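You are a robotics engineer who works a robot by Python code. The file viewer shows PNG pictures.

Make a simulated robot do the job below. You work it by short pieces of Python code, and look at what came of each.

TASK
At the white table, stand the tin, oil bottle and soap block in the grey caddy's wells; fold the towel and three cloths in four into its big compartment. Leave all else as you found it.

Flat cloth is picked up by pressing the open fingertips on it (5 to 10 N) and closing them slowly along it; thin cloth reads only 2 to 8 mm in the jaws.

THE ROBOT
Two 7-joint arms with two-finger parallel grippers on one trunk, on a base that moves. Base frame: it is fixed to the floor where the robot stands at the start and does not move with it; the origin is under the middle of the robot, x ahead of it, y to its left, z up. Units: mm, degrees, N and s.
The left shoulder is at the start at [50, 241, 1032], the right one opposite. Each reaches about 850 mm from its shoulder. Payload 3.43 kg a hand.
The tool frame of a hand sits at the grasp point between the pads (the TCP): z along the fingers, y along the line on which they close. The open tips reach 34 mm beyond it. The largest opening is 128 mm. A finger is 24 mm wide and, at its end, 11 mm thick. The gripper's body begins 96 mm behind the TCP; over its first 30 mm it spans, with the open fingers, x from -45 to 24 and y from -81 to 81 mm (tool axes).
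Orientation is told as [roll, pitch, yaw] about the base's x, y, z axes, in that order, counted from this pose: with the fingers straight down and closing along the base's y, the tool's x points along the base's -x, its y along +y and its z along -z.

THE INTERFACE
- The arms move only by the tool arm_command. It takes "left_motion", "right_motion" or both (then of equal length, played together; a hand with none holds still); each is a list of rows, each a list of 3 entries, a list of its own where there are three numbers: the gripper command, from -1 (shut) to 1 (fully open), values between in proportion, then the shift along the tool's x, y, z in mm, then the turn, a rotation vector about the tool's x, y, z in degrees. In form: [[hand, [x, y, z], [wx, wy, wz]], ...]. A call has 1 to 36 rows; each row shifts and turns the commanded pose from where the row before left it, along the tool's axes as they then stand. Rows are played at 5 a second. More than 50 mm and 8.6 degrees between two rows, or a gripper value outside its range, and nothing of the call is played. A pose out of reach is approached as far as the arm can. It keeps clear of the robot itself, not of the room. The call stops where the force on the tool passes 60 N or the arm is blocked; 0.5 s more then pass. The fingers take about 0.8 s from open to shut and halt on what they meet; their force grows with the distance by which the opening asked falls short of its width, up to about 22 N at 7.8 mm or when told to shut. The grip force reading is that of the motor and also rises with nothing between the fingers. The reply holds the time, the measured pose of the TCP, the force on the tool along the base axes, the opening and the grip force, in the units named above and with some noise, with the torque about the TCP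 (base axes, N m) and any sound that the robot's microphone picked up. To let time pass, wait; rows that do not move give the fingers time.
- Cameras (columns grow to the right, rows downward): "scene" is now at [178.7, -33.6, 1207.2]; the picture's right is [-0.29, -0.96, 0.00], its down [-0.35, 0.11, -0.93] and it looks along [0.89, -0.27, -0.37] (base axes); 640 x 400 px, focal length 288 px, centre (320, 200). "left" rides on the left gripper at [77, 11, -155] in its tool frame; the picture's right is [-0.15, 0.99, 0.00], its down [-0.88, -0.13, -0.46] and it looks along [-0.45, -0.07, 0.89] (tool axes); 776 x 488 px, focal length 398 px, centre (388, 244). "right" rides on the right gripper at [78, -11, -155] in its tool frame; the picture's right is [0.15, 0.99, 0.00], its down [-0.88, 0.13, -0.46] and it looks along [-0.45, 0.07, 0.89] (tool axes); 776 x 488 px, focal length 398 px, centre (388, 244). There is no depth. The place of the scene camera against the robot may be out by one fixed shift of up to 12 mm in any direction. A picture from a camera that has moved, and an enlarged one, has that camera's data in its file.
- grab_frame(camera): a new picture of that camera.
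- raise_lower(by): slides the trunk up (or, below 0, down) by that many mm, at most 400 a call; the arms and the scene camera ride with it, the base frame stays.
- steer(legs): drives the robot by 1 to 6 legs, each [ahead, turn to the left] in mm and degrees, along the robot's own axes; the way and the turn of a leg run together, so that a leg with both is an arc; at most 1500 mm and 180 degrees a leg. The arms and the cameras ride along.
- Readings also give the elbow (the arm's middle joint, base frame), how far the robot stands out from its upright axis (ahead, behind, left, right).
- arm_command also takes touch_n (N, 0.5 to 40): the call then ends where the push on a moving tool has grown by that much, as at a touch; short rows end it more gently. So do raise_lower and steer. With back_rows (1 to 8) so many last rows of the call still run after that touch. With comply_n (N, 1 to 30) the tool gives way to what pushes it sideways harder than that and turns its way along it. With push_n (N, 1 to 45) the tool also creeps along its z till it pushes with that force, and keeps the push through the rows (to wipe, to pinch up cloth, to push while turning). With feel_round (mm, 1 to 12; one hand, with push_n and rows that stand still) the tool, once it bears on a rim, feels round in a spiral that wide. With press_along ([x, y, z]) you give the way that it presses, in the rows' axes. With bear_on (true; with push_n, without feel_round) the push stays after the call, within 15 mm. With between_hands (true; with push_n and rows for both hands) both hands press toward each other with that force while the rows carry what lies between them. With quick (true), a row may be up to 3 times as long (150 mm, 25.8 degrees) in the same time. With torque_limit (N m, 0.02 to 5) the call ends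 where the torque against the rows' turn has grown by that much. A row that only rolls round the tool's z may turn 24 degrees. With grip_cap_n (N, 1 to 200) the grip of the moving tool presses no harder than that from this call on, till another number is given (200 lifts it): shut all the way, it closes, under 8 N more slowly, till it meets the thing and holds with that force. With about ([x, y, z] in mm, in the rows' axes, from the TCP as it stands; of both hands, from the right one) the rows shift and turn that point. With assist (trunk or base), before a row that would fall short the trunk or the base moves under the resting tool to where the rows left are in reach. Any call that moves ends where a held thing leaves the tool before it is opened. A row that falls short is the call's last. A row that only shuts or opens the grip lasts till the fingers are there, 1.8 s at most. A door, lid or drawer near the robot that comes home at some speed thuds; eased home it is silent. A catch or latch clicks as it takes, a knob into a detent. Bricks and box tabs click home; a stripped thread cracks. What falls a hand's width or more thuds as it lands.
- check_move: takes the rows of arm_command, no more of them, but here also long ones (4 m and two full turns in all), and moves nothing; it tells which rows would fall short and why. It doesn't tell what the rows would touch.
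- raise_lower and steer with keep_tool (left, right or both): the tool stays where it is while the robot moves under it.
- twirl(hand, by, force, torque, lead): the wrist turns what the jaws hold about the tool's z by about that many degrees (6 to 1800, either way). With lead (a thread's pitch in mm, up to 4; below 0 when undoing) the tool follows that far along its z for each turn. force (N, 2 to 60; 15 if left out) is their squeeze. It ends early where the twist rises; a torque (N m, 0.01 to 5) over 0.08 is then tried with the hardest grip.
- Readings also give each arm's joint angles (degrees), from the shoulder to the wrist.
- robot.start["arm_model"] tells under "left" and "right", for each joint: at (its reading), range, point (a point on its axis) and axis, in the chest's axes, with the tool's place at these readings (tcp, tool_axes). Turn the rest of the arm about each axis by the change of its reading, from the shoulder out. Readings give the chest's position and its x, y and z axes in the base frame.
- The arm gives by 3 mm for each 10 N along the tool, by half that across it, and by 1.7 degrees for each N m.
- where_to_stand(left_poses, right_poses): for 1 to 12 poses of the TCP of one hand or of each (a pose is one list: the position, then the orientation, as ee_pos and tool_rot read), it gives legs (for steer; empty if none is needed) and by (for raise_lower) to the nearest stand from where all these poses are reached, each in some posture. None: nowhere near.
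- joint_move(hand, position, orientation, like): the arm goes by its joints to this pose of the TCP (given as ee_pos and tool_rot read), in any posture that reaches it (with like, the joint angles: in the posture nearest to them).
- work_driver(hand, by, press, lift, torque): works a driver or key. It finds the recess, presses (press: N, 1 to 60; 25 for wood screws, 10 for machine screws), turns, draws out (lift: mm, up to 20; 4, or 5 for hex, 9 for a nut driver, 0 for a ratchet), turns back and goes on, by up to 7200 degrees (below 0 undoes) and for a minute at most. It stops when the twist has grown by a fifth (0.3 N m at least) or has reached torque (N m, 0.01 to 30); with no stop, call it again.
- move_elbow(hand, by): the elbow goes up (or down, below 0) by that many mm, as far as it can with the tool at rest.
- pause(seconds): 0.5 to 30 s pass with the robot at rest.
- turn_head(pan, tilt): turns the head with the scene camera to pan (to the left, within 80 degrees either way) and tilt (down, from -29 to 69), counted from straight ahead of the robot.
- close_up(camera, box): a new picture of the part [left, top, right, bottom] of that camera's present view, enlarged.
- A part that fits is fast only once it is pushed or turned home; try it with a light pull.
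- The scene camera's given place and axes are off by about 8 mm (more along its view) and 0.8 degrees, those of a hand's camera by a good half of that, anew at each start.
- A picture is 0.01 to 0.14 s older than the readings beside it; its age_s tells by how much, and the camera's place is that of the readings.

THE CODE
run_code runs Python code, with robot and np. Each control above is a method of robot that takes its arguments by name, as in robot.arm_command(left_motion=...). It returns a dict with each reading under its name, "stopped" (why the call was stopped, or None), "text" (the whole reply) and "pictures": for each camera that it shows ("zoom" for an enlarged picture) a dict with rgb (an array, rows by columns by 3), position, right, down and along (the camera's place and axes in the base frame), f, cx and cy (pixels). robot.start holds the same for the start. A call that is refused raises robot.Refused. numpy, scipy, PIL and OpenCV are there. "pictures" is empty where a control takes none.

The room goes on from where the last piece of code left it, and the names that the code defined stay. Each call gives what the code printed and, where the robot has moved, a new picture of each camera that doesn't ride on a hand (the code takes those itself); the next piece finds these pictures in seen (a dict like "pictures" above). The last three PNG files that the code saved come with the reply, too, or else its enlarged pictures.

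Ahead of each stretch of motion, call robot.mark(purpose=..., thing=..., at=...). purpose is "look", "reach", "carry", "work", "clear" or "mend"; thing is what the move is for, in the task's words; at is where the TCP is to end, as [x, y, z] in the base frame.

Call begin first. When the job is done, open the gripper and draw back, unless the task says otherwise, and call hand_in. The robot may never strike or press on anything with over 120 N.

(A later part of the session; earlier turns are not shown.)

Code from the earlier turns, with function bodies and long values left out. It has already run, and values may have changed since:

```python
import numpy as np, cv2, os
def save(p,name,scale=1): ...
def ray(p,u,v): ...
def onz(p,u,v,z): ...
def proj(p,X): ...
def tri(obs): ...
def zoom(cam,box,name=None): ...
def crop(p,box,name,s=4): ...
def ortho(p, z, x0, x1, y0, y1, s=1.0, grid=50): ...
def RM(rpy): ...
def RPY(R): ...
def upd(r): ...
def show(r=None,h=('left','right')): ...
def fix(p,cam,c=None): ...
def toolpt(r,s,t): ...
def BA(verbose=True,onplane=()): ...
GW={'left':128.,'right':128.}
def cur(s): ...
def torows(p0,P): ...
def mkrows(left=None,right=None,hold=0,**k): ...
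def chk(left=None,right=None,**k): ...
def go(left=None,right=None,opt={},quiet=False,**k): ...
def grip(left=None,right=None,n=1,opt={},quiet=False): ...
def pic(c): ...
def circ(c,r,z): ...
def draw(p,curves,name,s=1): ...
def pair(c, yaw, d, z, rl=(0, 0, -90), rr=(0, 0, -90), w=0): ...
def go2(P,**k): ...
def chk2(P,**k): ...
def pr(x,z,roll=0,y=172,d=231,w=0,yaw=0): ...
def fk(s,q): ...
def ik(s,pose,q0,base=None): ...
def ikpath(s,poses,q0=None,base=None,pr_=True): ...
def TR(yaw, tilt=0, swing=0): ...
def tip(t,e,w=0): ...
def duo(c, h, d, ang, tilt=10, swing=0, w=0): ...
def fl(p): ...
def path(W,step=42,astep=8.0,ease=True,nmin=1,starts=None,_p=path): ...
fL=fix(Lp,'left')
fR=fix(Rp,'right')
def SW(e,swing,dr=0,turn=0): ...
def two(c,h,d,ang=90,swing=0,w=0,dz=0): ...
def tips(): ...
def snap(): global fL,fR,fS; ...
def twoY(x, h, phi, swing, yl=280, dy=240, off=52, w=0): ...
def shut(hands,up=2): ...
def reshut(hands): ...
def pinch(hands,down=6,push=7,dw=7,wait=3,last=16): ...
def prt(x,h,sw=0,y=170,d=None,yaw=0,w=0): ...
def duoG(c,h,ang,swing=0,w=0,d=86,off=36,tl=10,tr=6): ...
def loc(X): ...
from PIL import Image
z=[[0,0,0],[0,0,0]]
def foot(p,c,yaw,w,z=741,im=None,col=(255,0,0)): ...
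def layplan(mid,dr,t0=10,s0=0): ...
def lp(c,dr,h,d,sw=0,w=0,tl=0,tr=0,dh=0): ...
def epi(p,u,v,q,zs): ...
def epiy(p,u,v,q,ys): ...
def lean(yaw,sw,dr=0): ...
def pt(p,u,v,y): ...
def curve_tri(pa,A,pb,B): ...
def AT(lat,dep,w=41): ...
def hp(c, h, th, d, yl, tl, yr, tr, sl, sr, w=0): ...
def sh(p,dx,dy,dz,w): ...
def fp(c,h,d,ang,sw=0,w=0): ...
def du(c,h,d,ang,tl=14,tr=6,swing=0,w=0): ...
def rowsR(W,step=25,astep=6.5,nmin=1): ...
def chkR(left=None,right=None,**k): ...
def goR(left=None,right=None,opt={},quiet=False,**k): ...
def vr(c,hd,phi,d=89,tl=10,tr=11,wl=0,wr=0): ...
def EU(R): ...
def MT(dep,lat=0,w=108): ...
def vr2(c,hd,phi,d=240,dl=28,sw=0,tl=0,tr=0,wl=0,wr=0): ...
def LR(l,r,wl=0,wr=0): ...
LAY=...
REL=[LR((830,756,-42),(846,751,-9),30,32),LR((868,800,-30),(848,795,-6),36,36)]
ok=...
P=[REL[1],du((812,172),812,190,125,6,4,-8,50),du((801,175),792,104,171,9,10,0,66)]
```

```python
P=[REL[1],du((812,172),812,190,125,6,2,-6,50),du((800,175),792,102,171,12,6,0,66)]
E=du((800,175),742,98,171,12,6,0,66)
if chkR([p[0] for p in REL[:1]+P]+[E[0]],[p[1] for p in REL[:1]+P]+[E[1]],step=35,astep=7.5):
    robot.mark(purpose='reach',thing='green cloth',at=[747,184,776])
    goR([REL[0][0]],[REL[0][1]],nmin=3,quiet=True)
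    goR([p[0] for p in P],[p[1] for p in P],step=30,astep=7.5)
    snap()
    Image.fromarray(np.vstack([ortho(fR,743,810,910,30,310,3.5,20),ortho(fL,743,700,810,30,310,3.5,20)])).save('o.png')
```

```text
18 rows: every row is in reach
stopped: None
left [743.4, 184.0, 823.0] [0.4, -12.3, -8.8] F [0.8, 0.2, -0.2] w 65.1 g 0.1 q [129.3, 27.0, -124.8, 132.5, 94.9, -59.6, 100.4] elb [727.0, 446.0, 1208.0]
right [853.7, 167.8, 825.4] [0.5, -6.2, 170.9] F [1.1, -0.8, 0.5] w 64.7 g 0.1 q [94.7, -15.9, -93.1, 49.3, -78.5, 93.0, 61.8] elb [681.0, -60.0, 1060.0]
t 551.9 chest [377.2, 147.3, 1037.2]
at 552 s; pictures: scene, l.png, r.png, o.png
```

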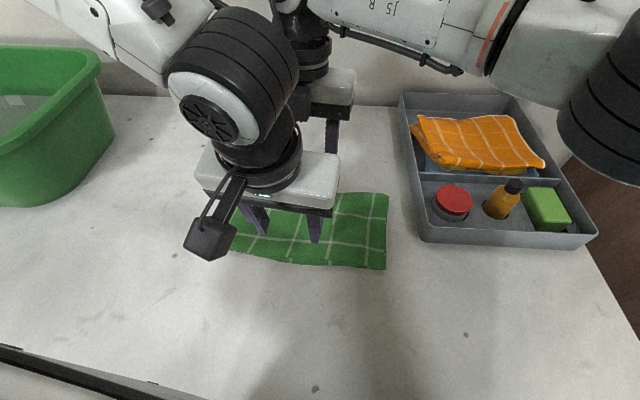

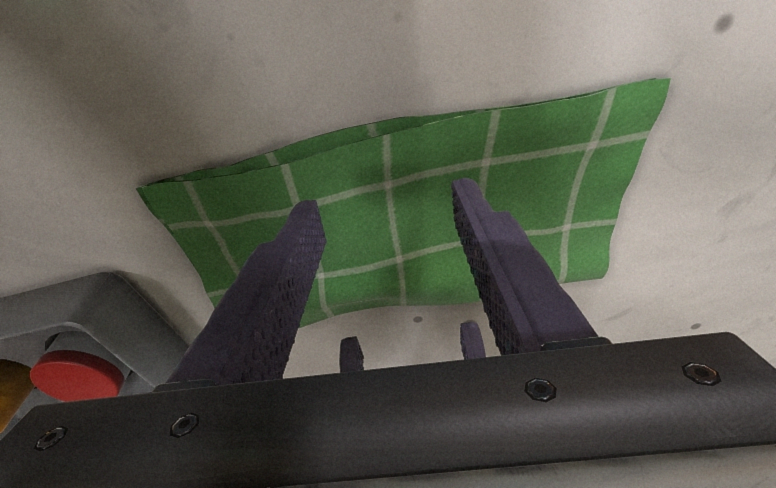

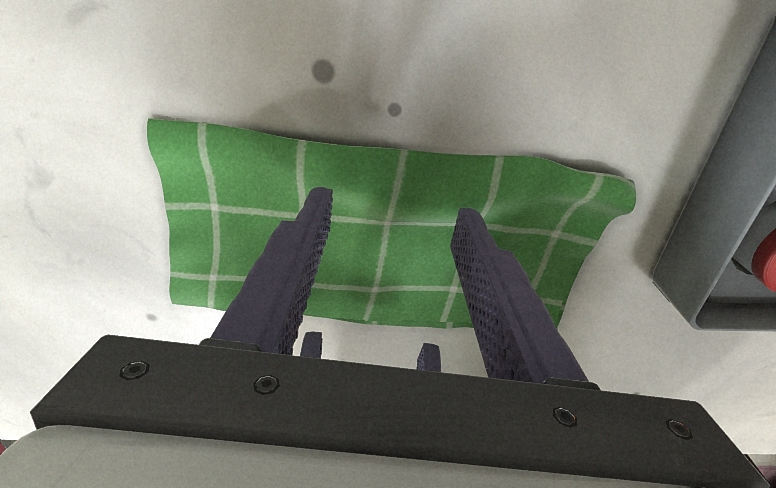

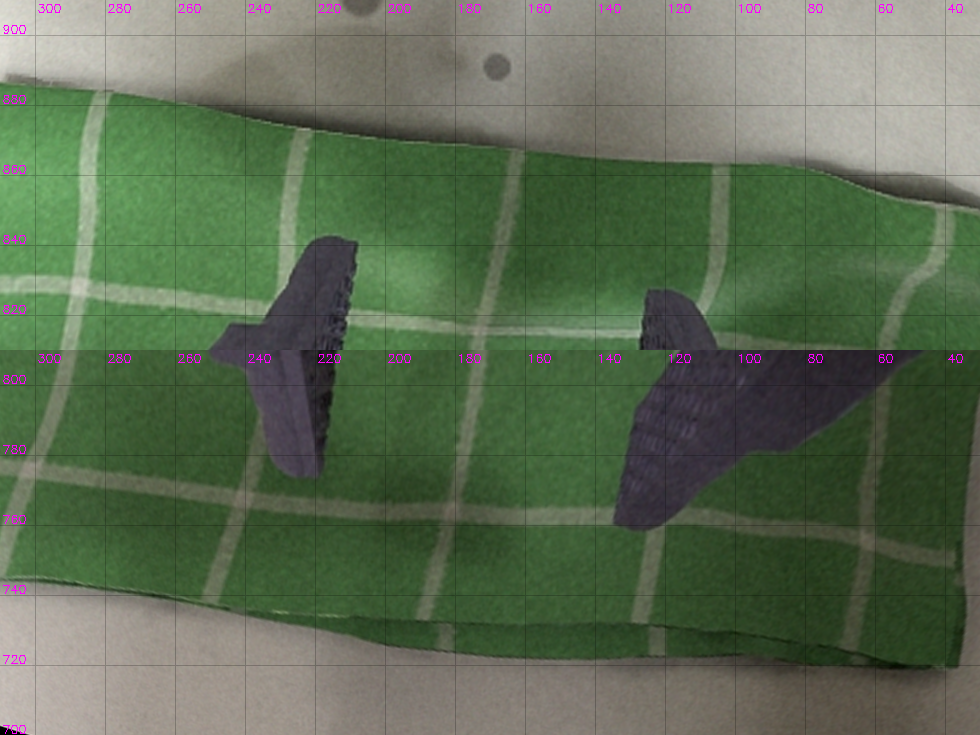

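```python
cc=(802,174.4);an=170.2;D=90
Q=du(cc,750,D,an,15,6,0,58);E=du(cc,741,D,an,15,6,0,58)
if chkR([Q[0],E[0]],[Q[1],E[1]]):
    robot.mark(purpose='work',thing='green cloth',at=[float(v) for v in Q[0][:3]])
    goR([Q[0]],[Q[1]],step=16,quiet=True);print(tips())
    pinch(['left','right'],push=8,dw=6,last=16)
    snap()
    ZR=fix(zoom('right',[330,140,470,250],'zr.png'),'right')
    ZL=fix(zoom('left',[310,130,450,240],'zl.png'),'left')
```

```text
4 rows: every row is in reach
{'left': array([758.15, 181.56, 750.2 ]), 'right': array([847.22, 166.13, 749.97])}
stopped: None
left [751.3, 182.4, 778.3] [0.0, -15.1, -9.8] F [0.4, 0.6, 9.3] w 15.6 g 2.4 q [123.5, 23.9, -130.0, 133.0, 80.6, -55.8, 108.7] elb [745.0, 427.0, 1187.0]
right [849.5, 165.7, 777.3] [-0.1, -5.6, 170.3] F [-0.6, -0.2, 7.7] w 16.4 g 2.6 q [90.0, -14.1, -96.1, 53.1, -81.2, 87.5, 63.9] elb [683.0, -71.0, 1036.0]
t 557.2 chest [376.4, 147.3, 1037.7]
stopped: None
left [751.6, 182.5, 778.3] [0.0, -14.9, -9.7] F [0.0, 0.8, 9.3] w 11.7 g 21.7 q [123.4, 24.0, -130.0, 132.8, 80.9, -55.8, 108.3] elb [745.0, 428.0, 1186.0]
right [849.7, 165.8, 777.3] [-0.1, -5.5, 170.3] F [1.0, 0.7, 8.7] w 7.8 g 2.4 q [90.0, -14.1, -96.1, 53.1, -81.2, 87.5, 63.9] elb [683.0, -71.0, 1036.0]
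t 562.4 chest [376.5, 147.3, 1037.7]
at 562 s; pictures: scene, r.png, zr.png, zl.png
```

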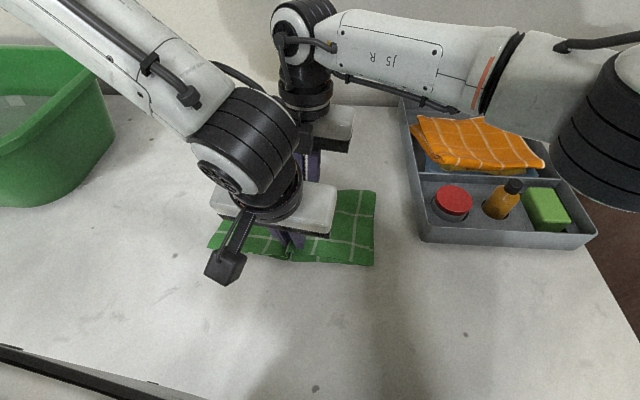

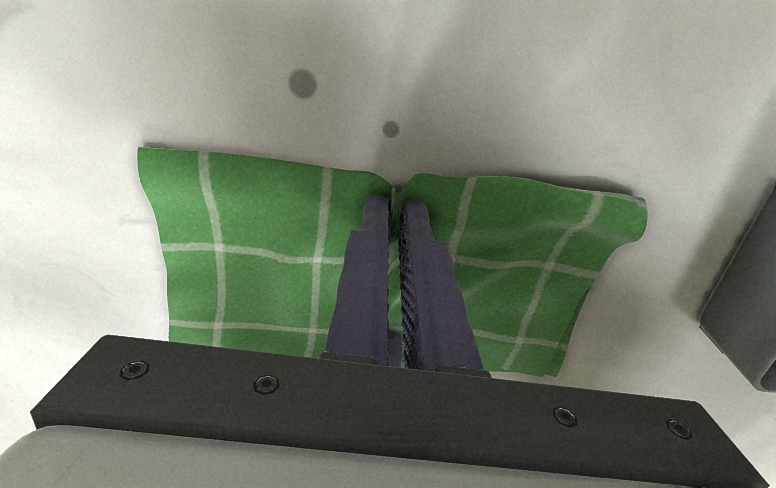

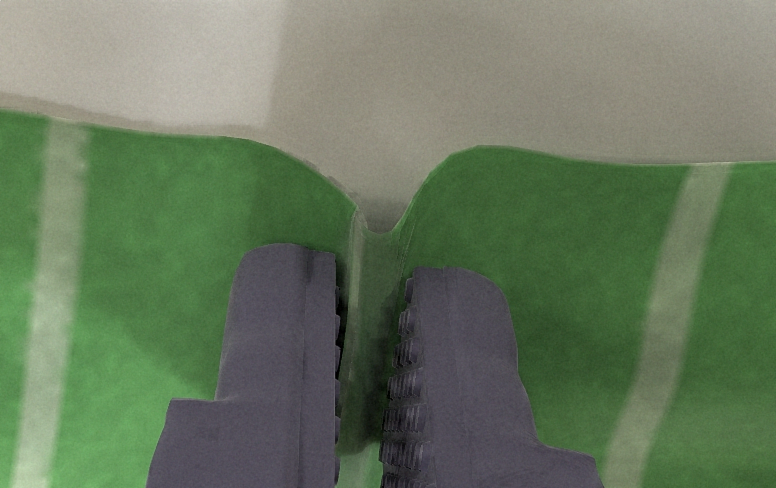

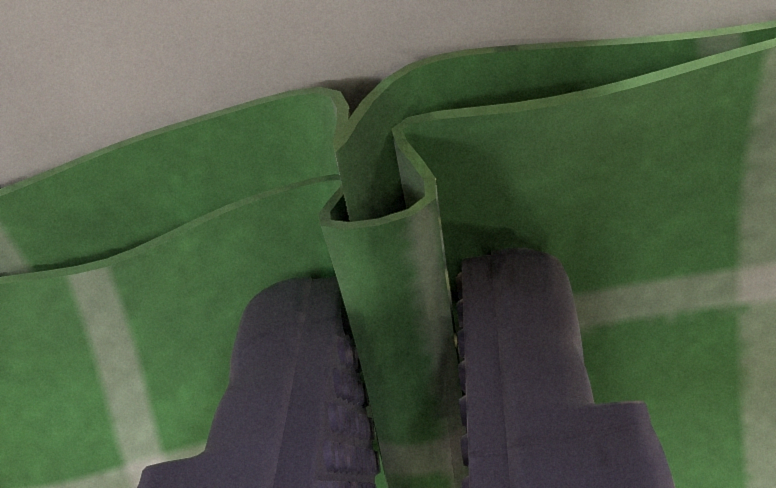

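```python
snap();show()
ZL=fix(zoom('left',[310,130,450,240],'zl.png'),'left')
print(tips(),GW)
```

```text
left [751.6, 182.5, 778.3] [0.0, -14.9, -9.7] F [0.0, 0.8, 9.3] w 11.7 g 21.7 q [123.4, 24.0, -130.0, 132.8, 80.9, -55.8, 108.3] elb [745.0, 428.0, 1186.0]
right [849.7, 165.8, 777.3] [-0.1, -5.5, 170.3] F [1.0, 0.7, 8.7] w 7.8 g 2.4 q [90.0, -14.1, -96.1, 53.1, -81.2, 87.5, 63.9] elb [683.0, -71.0, 1036.0]
t 562.4 chest [376.5, 147.3, 1037.7]
{'left': array([760.22, 181.03, 745.44]), 'right': array([846.5 , 166.41, 743.46])} {'left': 0, 'right': 0}
at 562 s; pictures: l.png, r.png, zl.png
```

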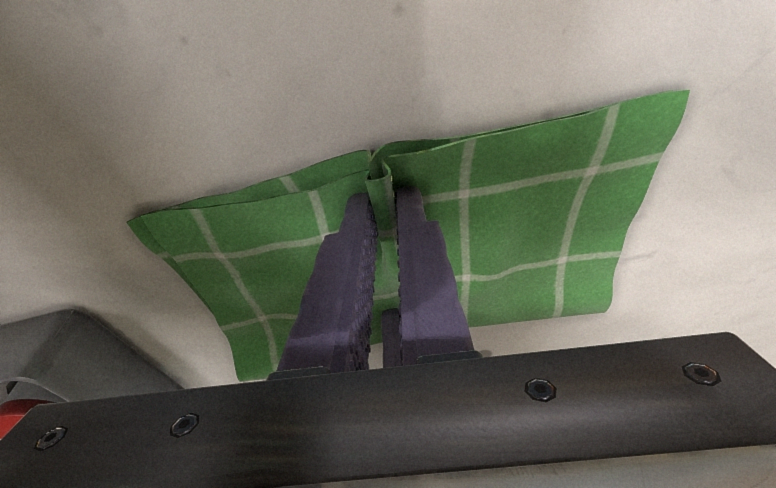

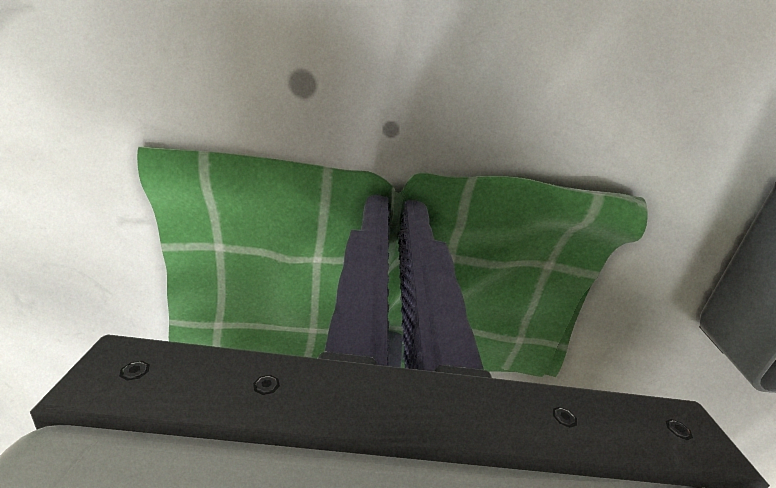

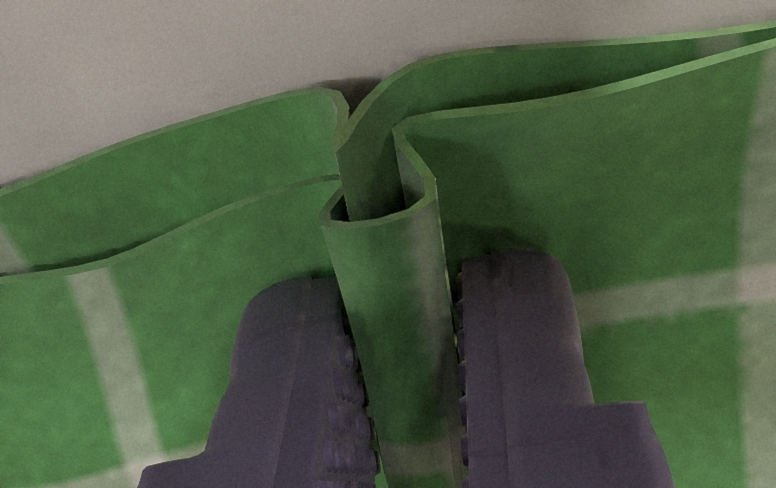

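```python
robot.mark(purpose='mend',thing='green cloth',at=[752,189,778])
g=lambda w: float(w/64-1)
rl=[[g(16),[0,2,-4],[0,0,0]],[g(22),[0,3,-3],[0,0,0]],[g(26),[0,2.2,0],[0,0,0]],[g(26)]+z]
rr=[[g(13),[0,0,-1.5],[0,0,0]],[-1,[0,0,-1],[0,0,0]],[-1]+z,[-1]+z]
r=robot.arm_command(left_motion=rl,right_motion=rr,grip_cap_n=200);upd(r);GW['left']=26;show(r)
snap()
ZR=fix(zoom('right',[330,140,470,250],'zr.png'),'right')
ZL=fix(zoom('left',[300,120,460,250],'zl.png'),'left')
```

```text
stopped: None
left [751.1, 190.1, 781.7] [-0.1, -15.0, -9.7] F [0.0, -1.8, -0.9] w 26.5 g 0.1 q [123.5, 26.7, -129.1, 134.2, 80.8, -57.5, 107.2] elb [744.0, 441.0, 1182.0]
right [849.6, 165.8, 777.6] [0.0, -6.0, 170.3] F [-0.1, 0.3, 3.0] w 3.9 g 18.5 q [90.2, -14.2, -95.9, 52.8, -80.8, 88.0, 63.7] elb [683.0, -70.0, 1035.0]
t 563.6 chest [377.2, 147.3, 1035.9]
at 564 s; pictures: scene, r.png, zr.png, zl.png
```

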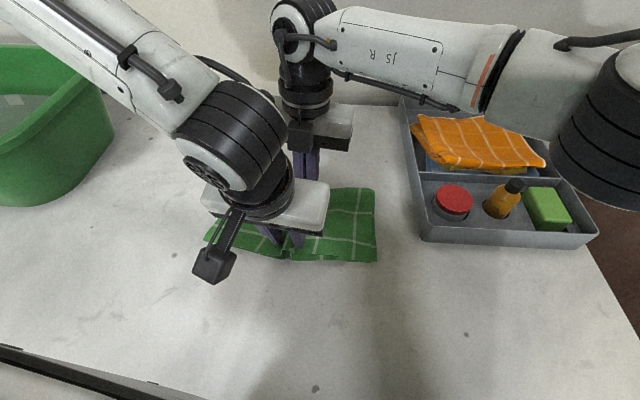

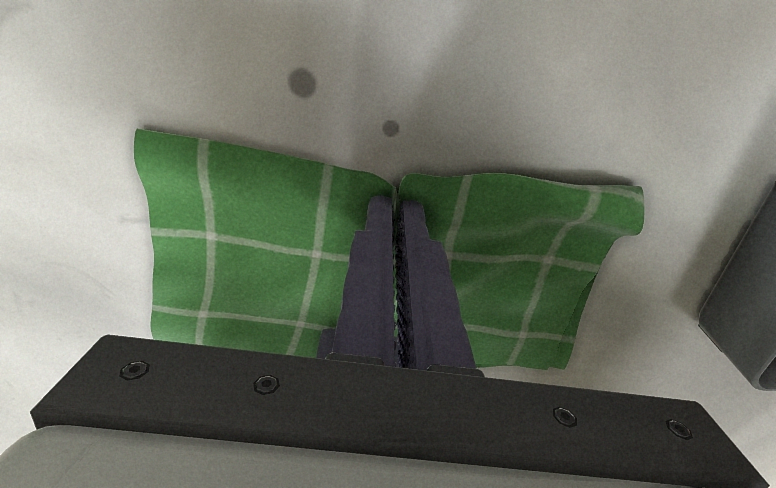

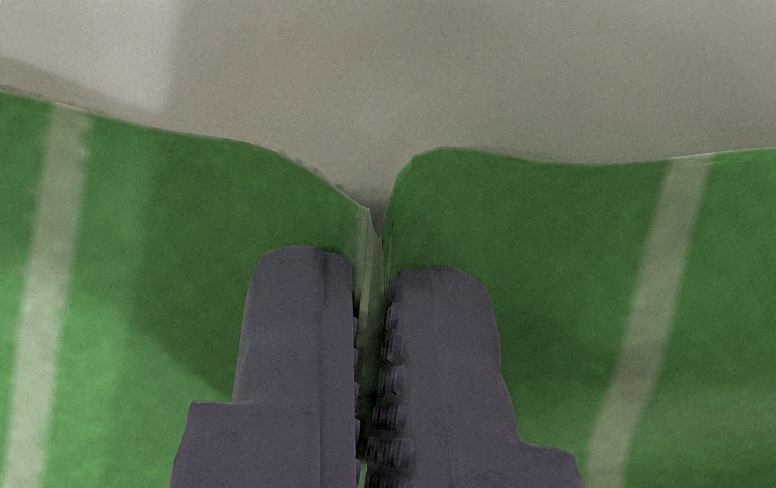

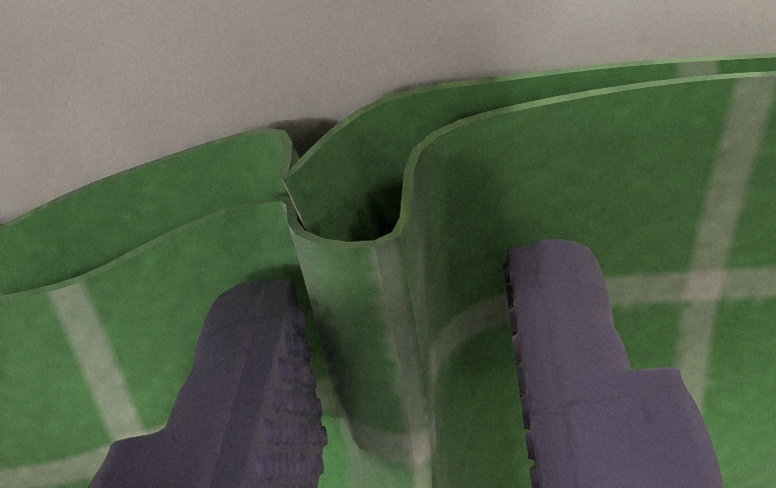

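```python
rl=[[g(34),[0,4,0],[0,0,0]],[g(34)]+z]
r=robot.arm_command(left_motion=rl);upd(r);GW['left']=34
r=robot.arm_command(left_motion=[[g(34),[0,0,2],[0,0,0]]]*2+[[g(34)]+z]*3+[[g(w)]+z for w in(28,22,16)],push_n=8);upd(r);GW['left']=16;show(r,['left'])
snap()
ZL=fix(zoom('left',[300,120,460,250],'zl.png'),'left')
```

```text
stopped: None
left [753.5, 192.9, 778.4] [-0.4, -15.2, -9.8] F [-0.4, -0.5, 8.9] w 15.6 g 2.3 q [122.9, 27.6, -129.7, 134.4, 79.3, -57.2, 107.0] elb [744.0, 446.0, 1178.0]
t 567.0 chest [376.7, 147.2, 1035.9]
at 567 s; pictures: scene, l.png, r.png, zl.png
```

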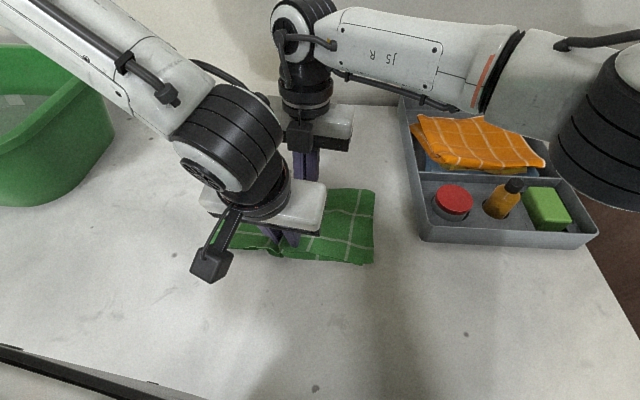

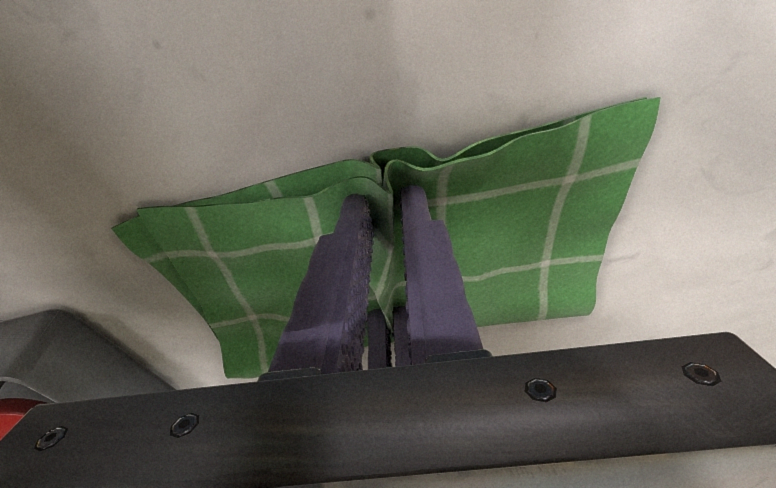

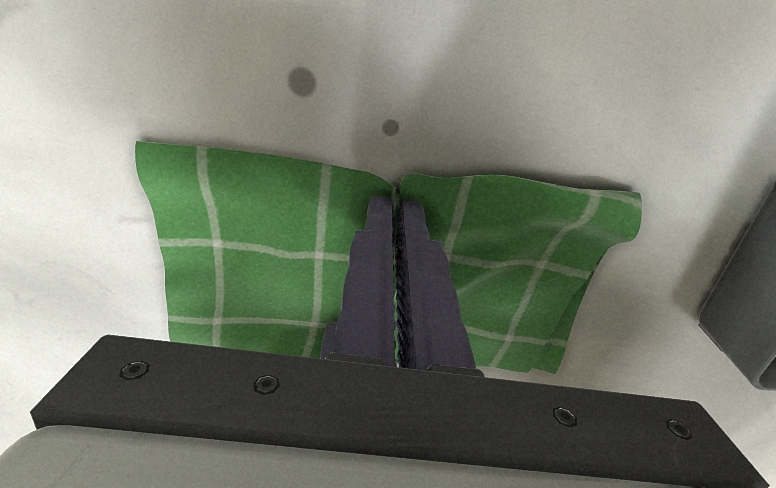

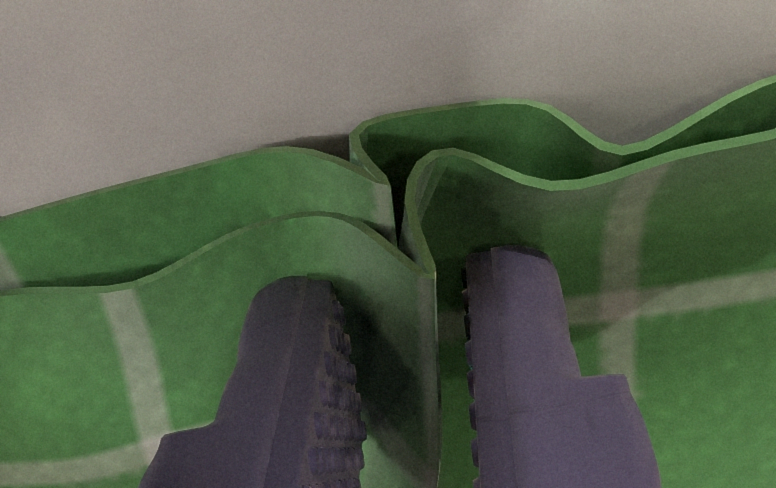

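```python
r=robot.arm_command(left_motion=[[-1,[0,0,-1.5],[0,0,0]],[-1,[0,0,-1],[0,0,0]],[-1]+z,[-1]+z],grip_cap_n=200);upd(r);GW['left']=0;show(r)
snap()
ZL=fix(zoom('left',[300,120,460,250],'zl.png'),'left');print(tips())
```

```text
stopped: None
left [753.0, 193.4, 778.5] [-0.2, -14.8, -10.0] F [1.0, -1.9, 4.9] w 3.5 g 22.3 q [120.5, 29.4, -127.1, 134.2, 79.3, -60.1, 105.7] elb [748.0, 454.0, 1166.0]
right [849.2, 165.7, 777.6] [-0.1, -6.0, 170.3] F [-0.8, 0.3, 3.8] w 3.9 g 18.3 q [90.2, -14.2, -95.9, 52.8, -80.8, 88.0, 63.7] elb [683.0, -70.0, 1035.0]
t 567.9 chest [376.9, 147.2, 1035.6]
{'left': array([761.53, 191.77, 745.63]), 'right': array([845.71, 166.36, 743.79])}
at 568 s; pictures: scene, l.png, r.png, zl.png
```

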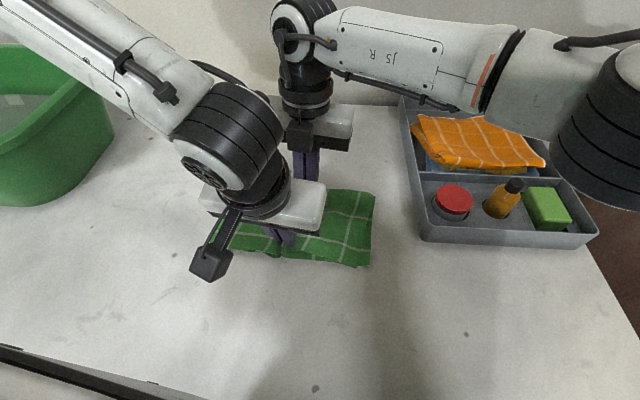

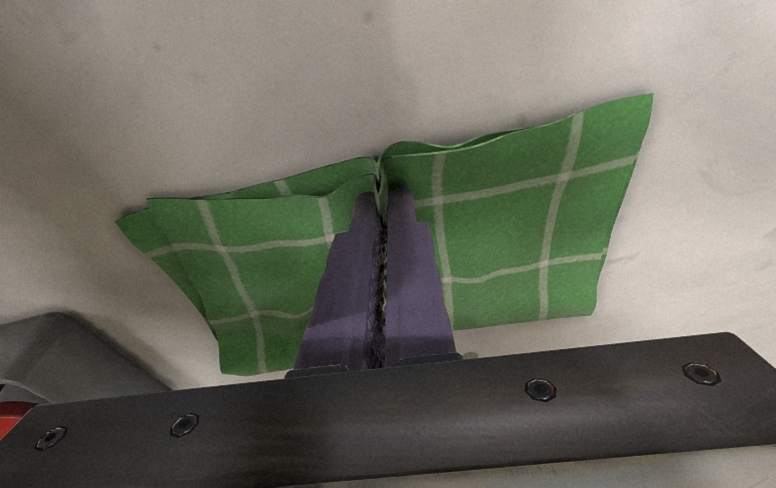

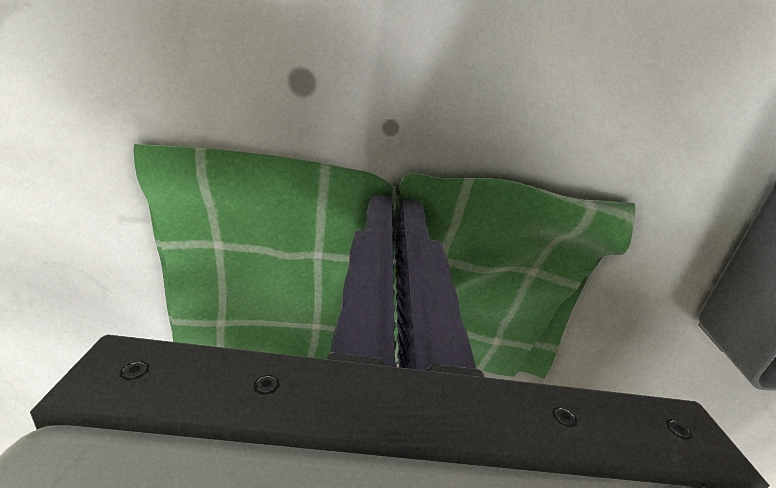

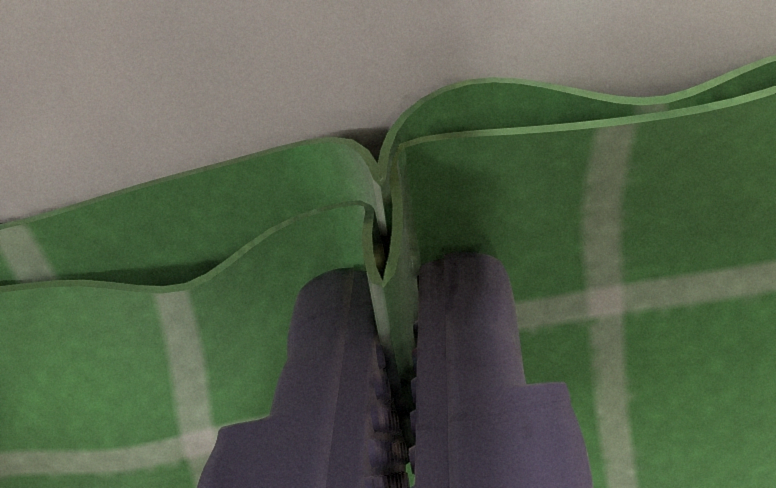

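```python
def dq(c,h,ang,sw=0,tl=11,tr=11,w=0,d=88,dl=4):
    L,R=du(c,h,d,ang,tl,tr,sw,w);L=list(L);L[:3]=list(np.array(L[:3])+RM(L[3:6])[:,2]*dl);return L,R
P=[dq((803,179),758,165,0,15,6,dl=0),dq((800,174),810,166,0,15,6,dl=2),dq((802,155),885,162,5,14,7)]
CARRY=[dq((832,115),935,138,16,12,9),dq((915,20),955,104,30),dq((1000,-110),955,89,38),dq((1050,-150),945,89,42)]
LAYC=[dq((1052,-150),925,89,44),dq((1020,-150),893,89,44),dq((980,-150),858,89,42),dq((948,-150),830,89,38),dq((926,-150),814,89,32)]
if chkR([p[0] for p in P+CARRY+LAYC],[p[1] for p in P+CARRY+LAYC],step=48,astep=8):
    robot.mark(purpose='carry',thing='green cloth',at=[float(v) for v in P[-1][0][:3]])
    goR([p[0] for p in P],[p[1] for p in P],step=16,astep=4)
    snap()
    ZR=fix(zoom('right',[290,80,510,250],'zr.png'),'right')
    ZL=fix(zoom('left',[280,80,500,250],'zl.png'),'left')
    Z=fix(zoom('scene',[220,120,400,280],'z.png'),'scene')
```

```text
21 rows: every row is in reach
stopped: None
left [752.2, 169.4, 912.3] [5.2, -14.1, -19.0] F [0.5, 0.6, -0.3] w 3.5 g 22.3 q [134.6, 28.3, -112.0, 126.1, 108.2, -73.5, 83.1] elb [708.0, 454.0, 1229.0]
right [847.1, 137.1, 917.4] [-4.9, -7.1, 162.9] F [-0.8, -0.7, 0.0] w 3.9 g 18.5 q [102.1, -5.2, -85.8, 59.6, -72.7, 96.3, 72.0] elb [677.0, -117.0, 1102.0]
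t 570.6 chest [377.4, 147.4, 1036.4]
at 573 s; pictures: scene, zr.png, zl.png, z.png
```

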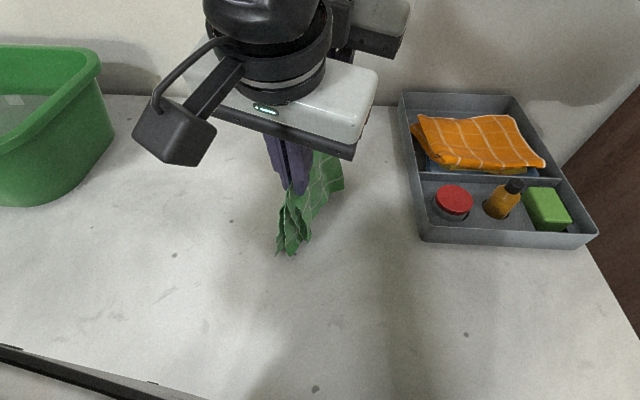

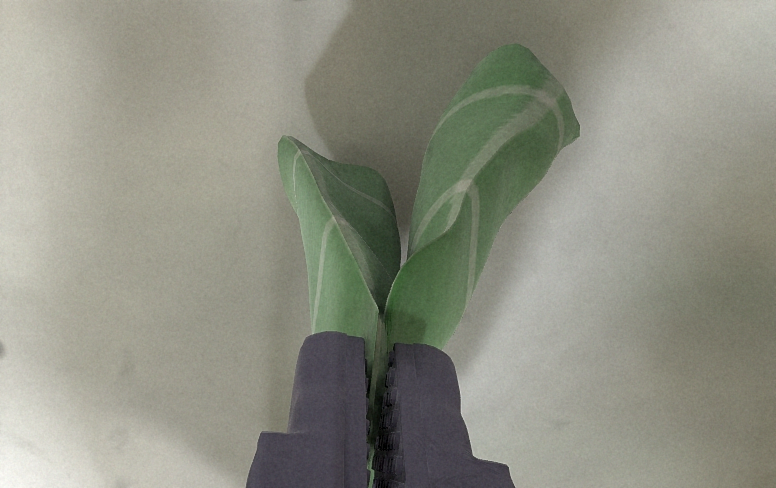

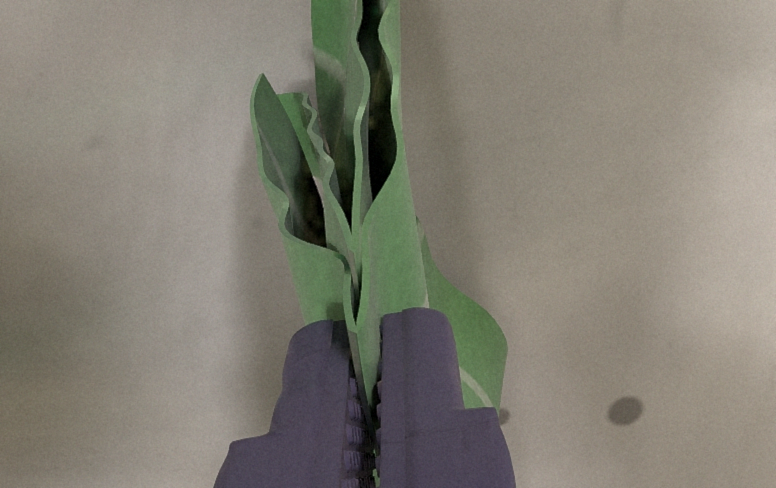

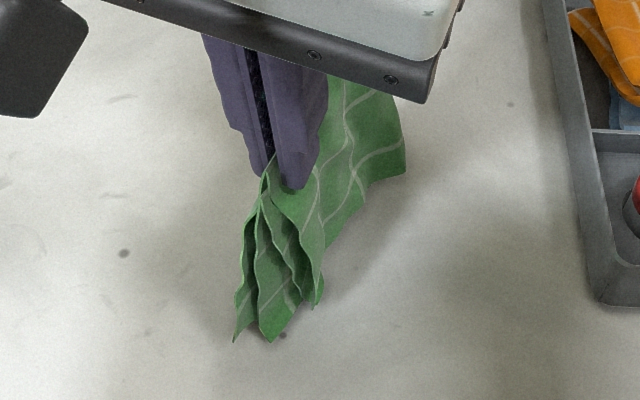

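```python
if chkR([p[0] for p in CARRY],[p[1] for p in CARRY],step=28,astep=6):
    robot.mark(purpose='carry',thing='green cloth',at=[float(v) for v in CARRY[-1][0][:3]])
    goR([p[0] for p in CARRY],[p[1] for p in CARRY],step=28,astep=6)
    upd(robot.turn_head(pan=-12,tilt=42))
    snap()
    Image.fromarray(fS['rgb']).resize((1280,800),Image.LANCZOS).save('s.png')
```

```text
20 rows: every row is in reach
stopped: None
left [1031.0, -100.6, 966.3] [42.5, -8.1, -98.4] F [-1.2, -0.3, -1.5] w 3.5 g 21.4 q [108.7, -16.7, -108.2, 36.7, 85.7, -62.6, -23.9] elb [727.0, 207.0, 1124.0]
right [1024.1, -202.1, 968.9] [-43.0, -8.5, 96.1] F [0.6, -0.6, 1.6] w 3.9 g 18.6 q [97.3, 37.7, -82.5, 69.3, -92.4, 59.7, 107.5] elb [585.0, -324.0, 1071.0]
t 577.8 chest [377.3, 147.3, 1035.8]
at 579 s; pictures: scene, l.png, r.png, s.png
```

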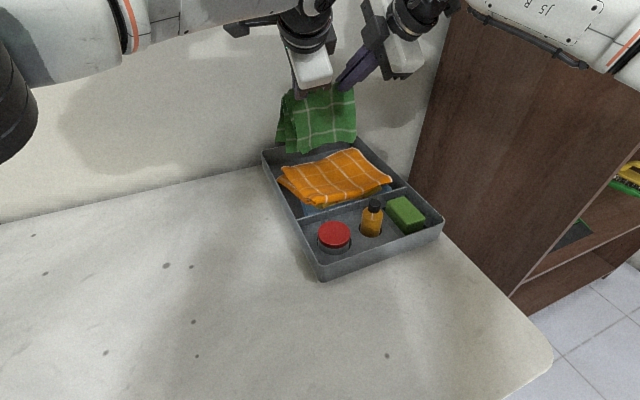

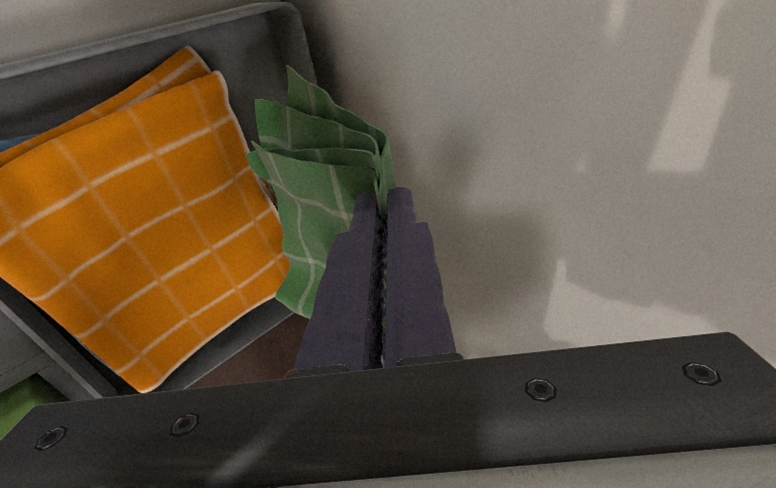

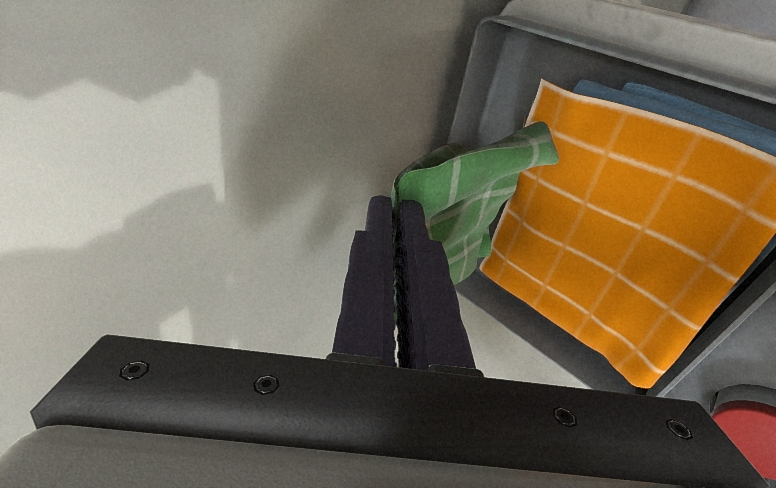

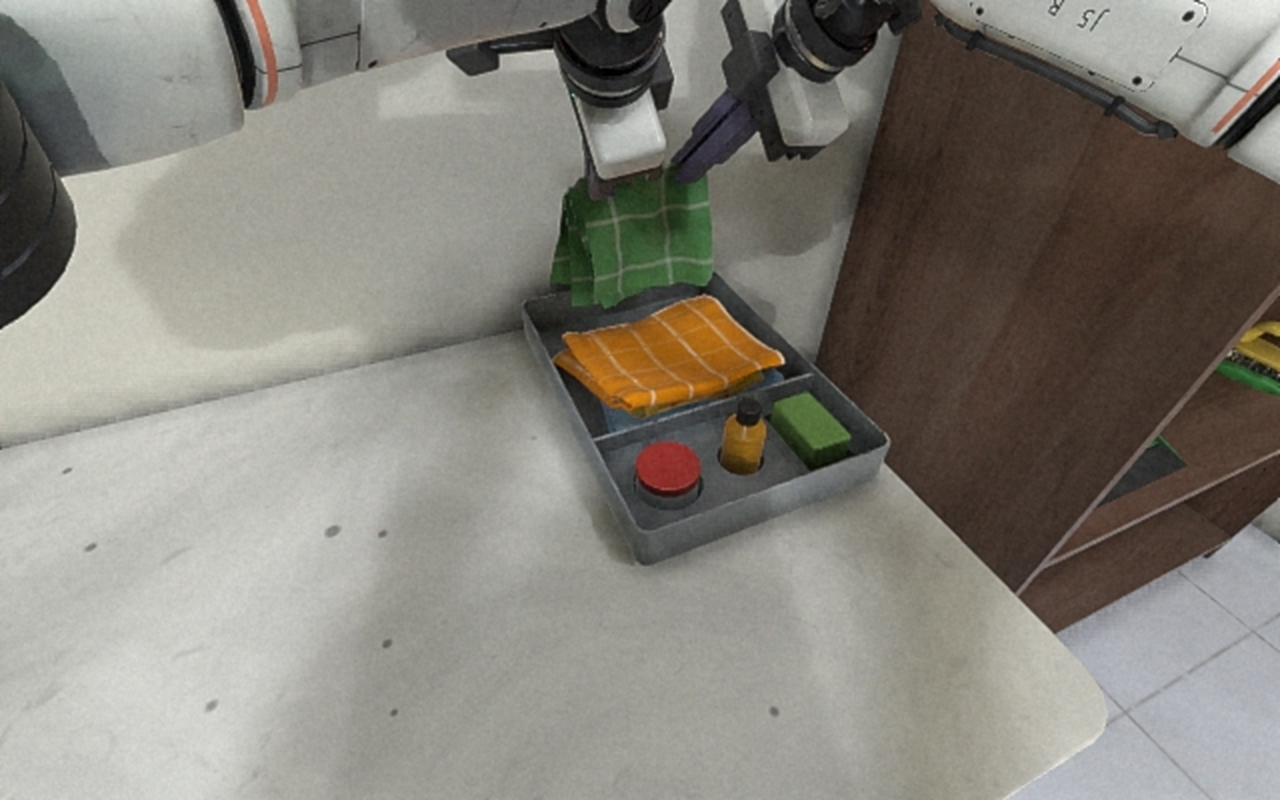

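```python
print('or farL',tri([(fL,220,72),(fR,482,268)]));print('or farR',tri([(fS,353,147.5),(fR,541,80)]))
print('or nearR',tri([(fS,392,181),(fL,145,392)]));print('or nearL',tri([(fS,312,203),(fR,645,388)]))
print('lobe',tri([(fR,557,163),(fL,277,297)]))
Z=fix(zoom('scene',[260,75,400,215],'z.png'),'scene')
for s_,l_ in[((276,142),(288,66)),((286,152),(255,99)),((301,153),(248,153)),((295,152),(252,141))]: print(tri([(fS,*s_),(fL,*l_)]))
ZR=fix(zoom('right',[380,100,590,300],'zr.png'),'right')
ZL=fix(zoom('left',[220,50,430,330],'zl.png'),'left')
```

```text
or farL (array([1056.92,  -58.33,  775.93]), [0.8, 0.8])
or farR (array([1059.04, -242.93,  781.7 ]), [1.5, 1.5])
or nearR (array([ 899.73, -247.33,  790.07]), [1.4, 1.4])
or nearL (array([894.  , -63.69, 800.04]), [2.0, 2.0])
lobe (array([1012.16, -210.13,  830.39]), [0.4, 0.4])
(array([1081.1 ,  -57.2 ,  829.87]), [0.2, 0.2])
(array([1059.92,  -72.28,  812.63]), [0.5, 0.5])
(array([1041.15, -101.39,  813.86]), [1.4, 1.4])
(array([1045.54,  -91.33,  817.62]), [3.6, 3.6])
at 579 s; pictures: z.png, zr.png, zl.png
```

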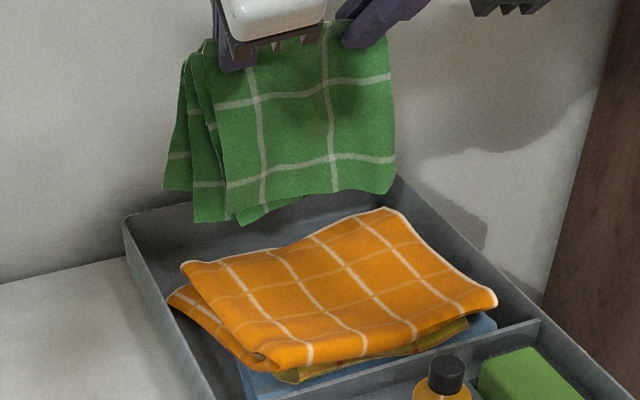

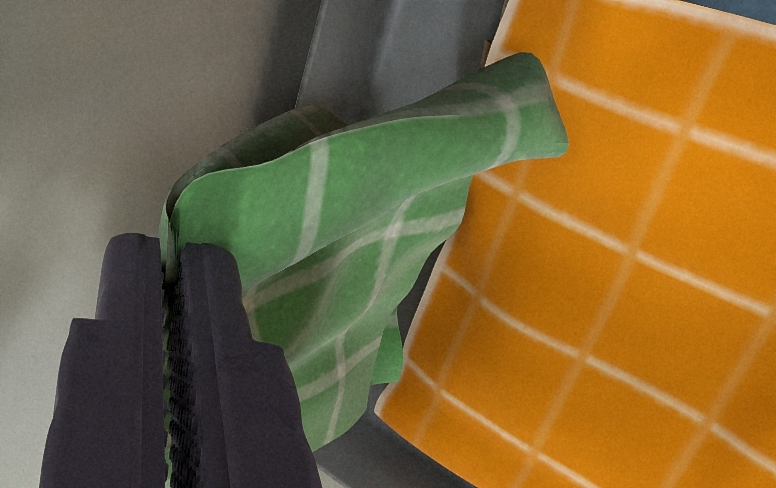

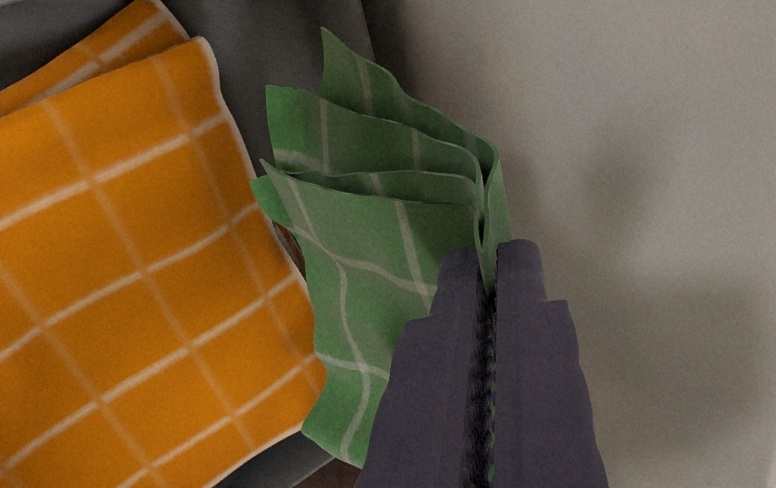

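```python
CY=-156
LAYC=[dq((1078,CY),925,89,49),dq((1080,CY),903,89,50),dq((1064,CY),895,89,49),dq((1020,CY),890,89,45),dq((985,CY),860,89,42),dq((953,CY),832,89,39),dq((930,CY),815,89,35)]
if chkR([p[0] for p in LAYC],[p[1] for p in LAYC],step=15,astep=4):
    robot.mark(purpose='carry',thing='green cloth',at=[float(v) for v in LAYC[-1][0][:3]])
    goR([p[0] for p in LAYC[:5]],[p[1] for p in LAYC[:5]],step=15,astep=4)
    snap()
    Z=fix(zoom('scene',[260,95,400,225],'z.png'),'scene')
```

```text
17 rows: every row is in reach
stopped: None
left [966.9, -106.0, 881.9] [42.6, -8.2, -98.5] F [-0.8, 0.2, -1.4] w 3.5 g 22.0 q [104.3, -11.2, -108.4, 61.6, 69.7, -63.8, 0.1] elb [747.0, 231.0, 1104.0]
right [961.9, -207.2, 885.1] [-42.2, -8.3, 96.3] F [1.5, -0.8, 1.8] w 3.9 g 17.7 q [91.0, 50.8, -87.5, 90.1, -99.3, 51.4, 116.9] elb [531.0, -367.0, 1041.0]
t 582.1 chest [377.3, 147.3, 1036.0]
at 582 s; pictures: scene, l.png, r.png, z.png
```

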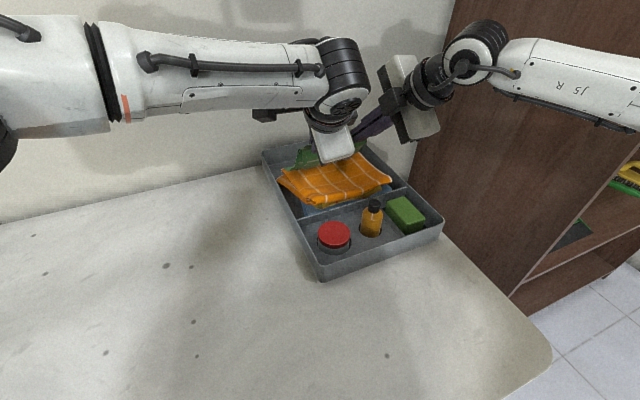

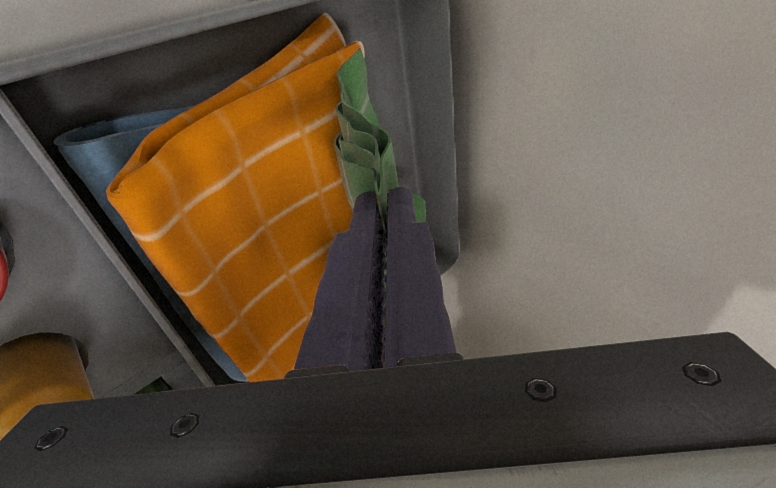

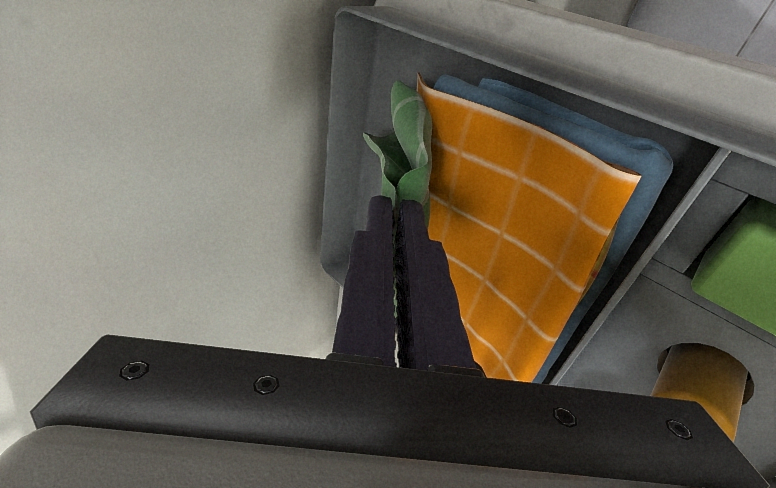

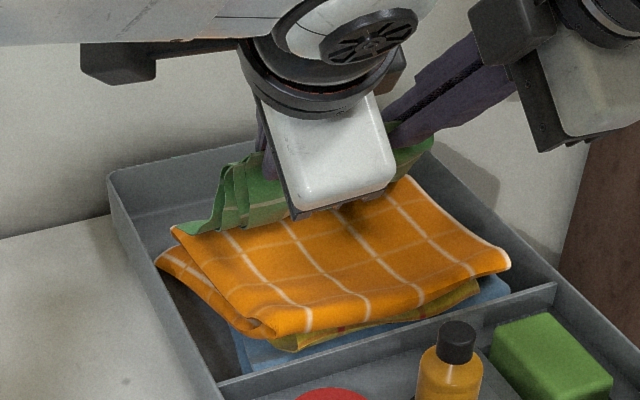

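```python
goR([p[0] for p in LAYC[5:]],[p[1] for p in LAYC[5:]],step=13,astep=4)
snap()
Z=fix(zoom('scene',[260,105,400,235],'z.png'),'scene')
```

```text
stopped: None
left [913.5, -106.4, 839.0] [35.3, -8.9, -97.3] F [-0.3, 1.1, -0.6] w 3.5 g 22.2 q [102.6, -10.9, -108.2, 68.3, 72.6, -65.7, 5.5] elb [749.0, 232.0, 1095.0]
right [909.8, -205.9, 841.9] [-35.5, -8.8, 95.5] F [0.0, -0.4, 1.4] w 3.9 g 18.4 q [88.7, 56.0, -89.0, 98.3, -99.6, 54.5, 120.0] elb [506.0, -380.0, 1032.0]
t 584.2 chest [377.4, 147.2, 1035.7]
at 584 s; pictures: scene, l.png, r.png, z.png
```

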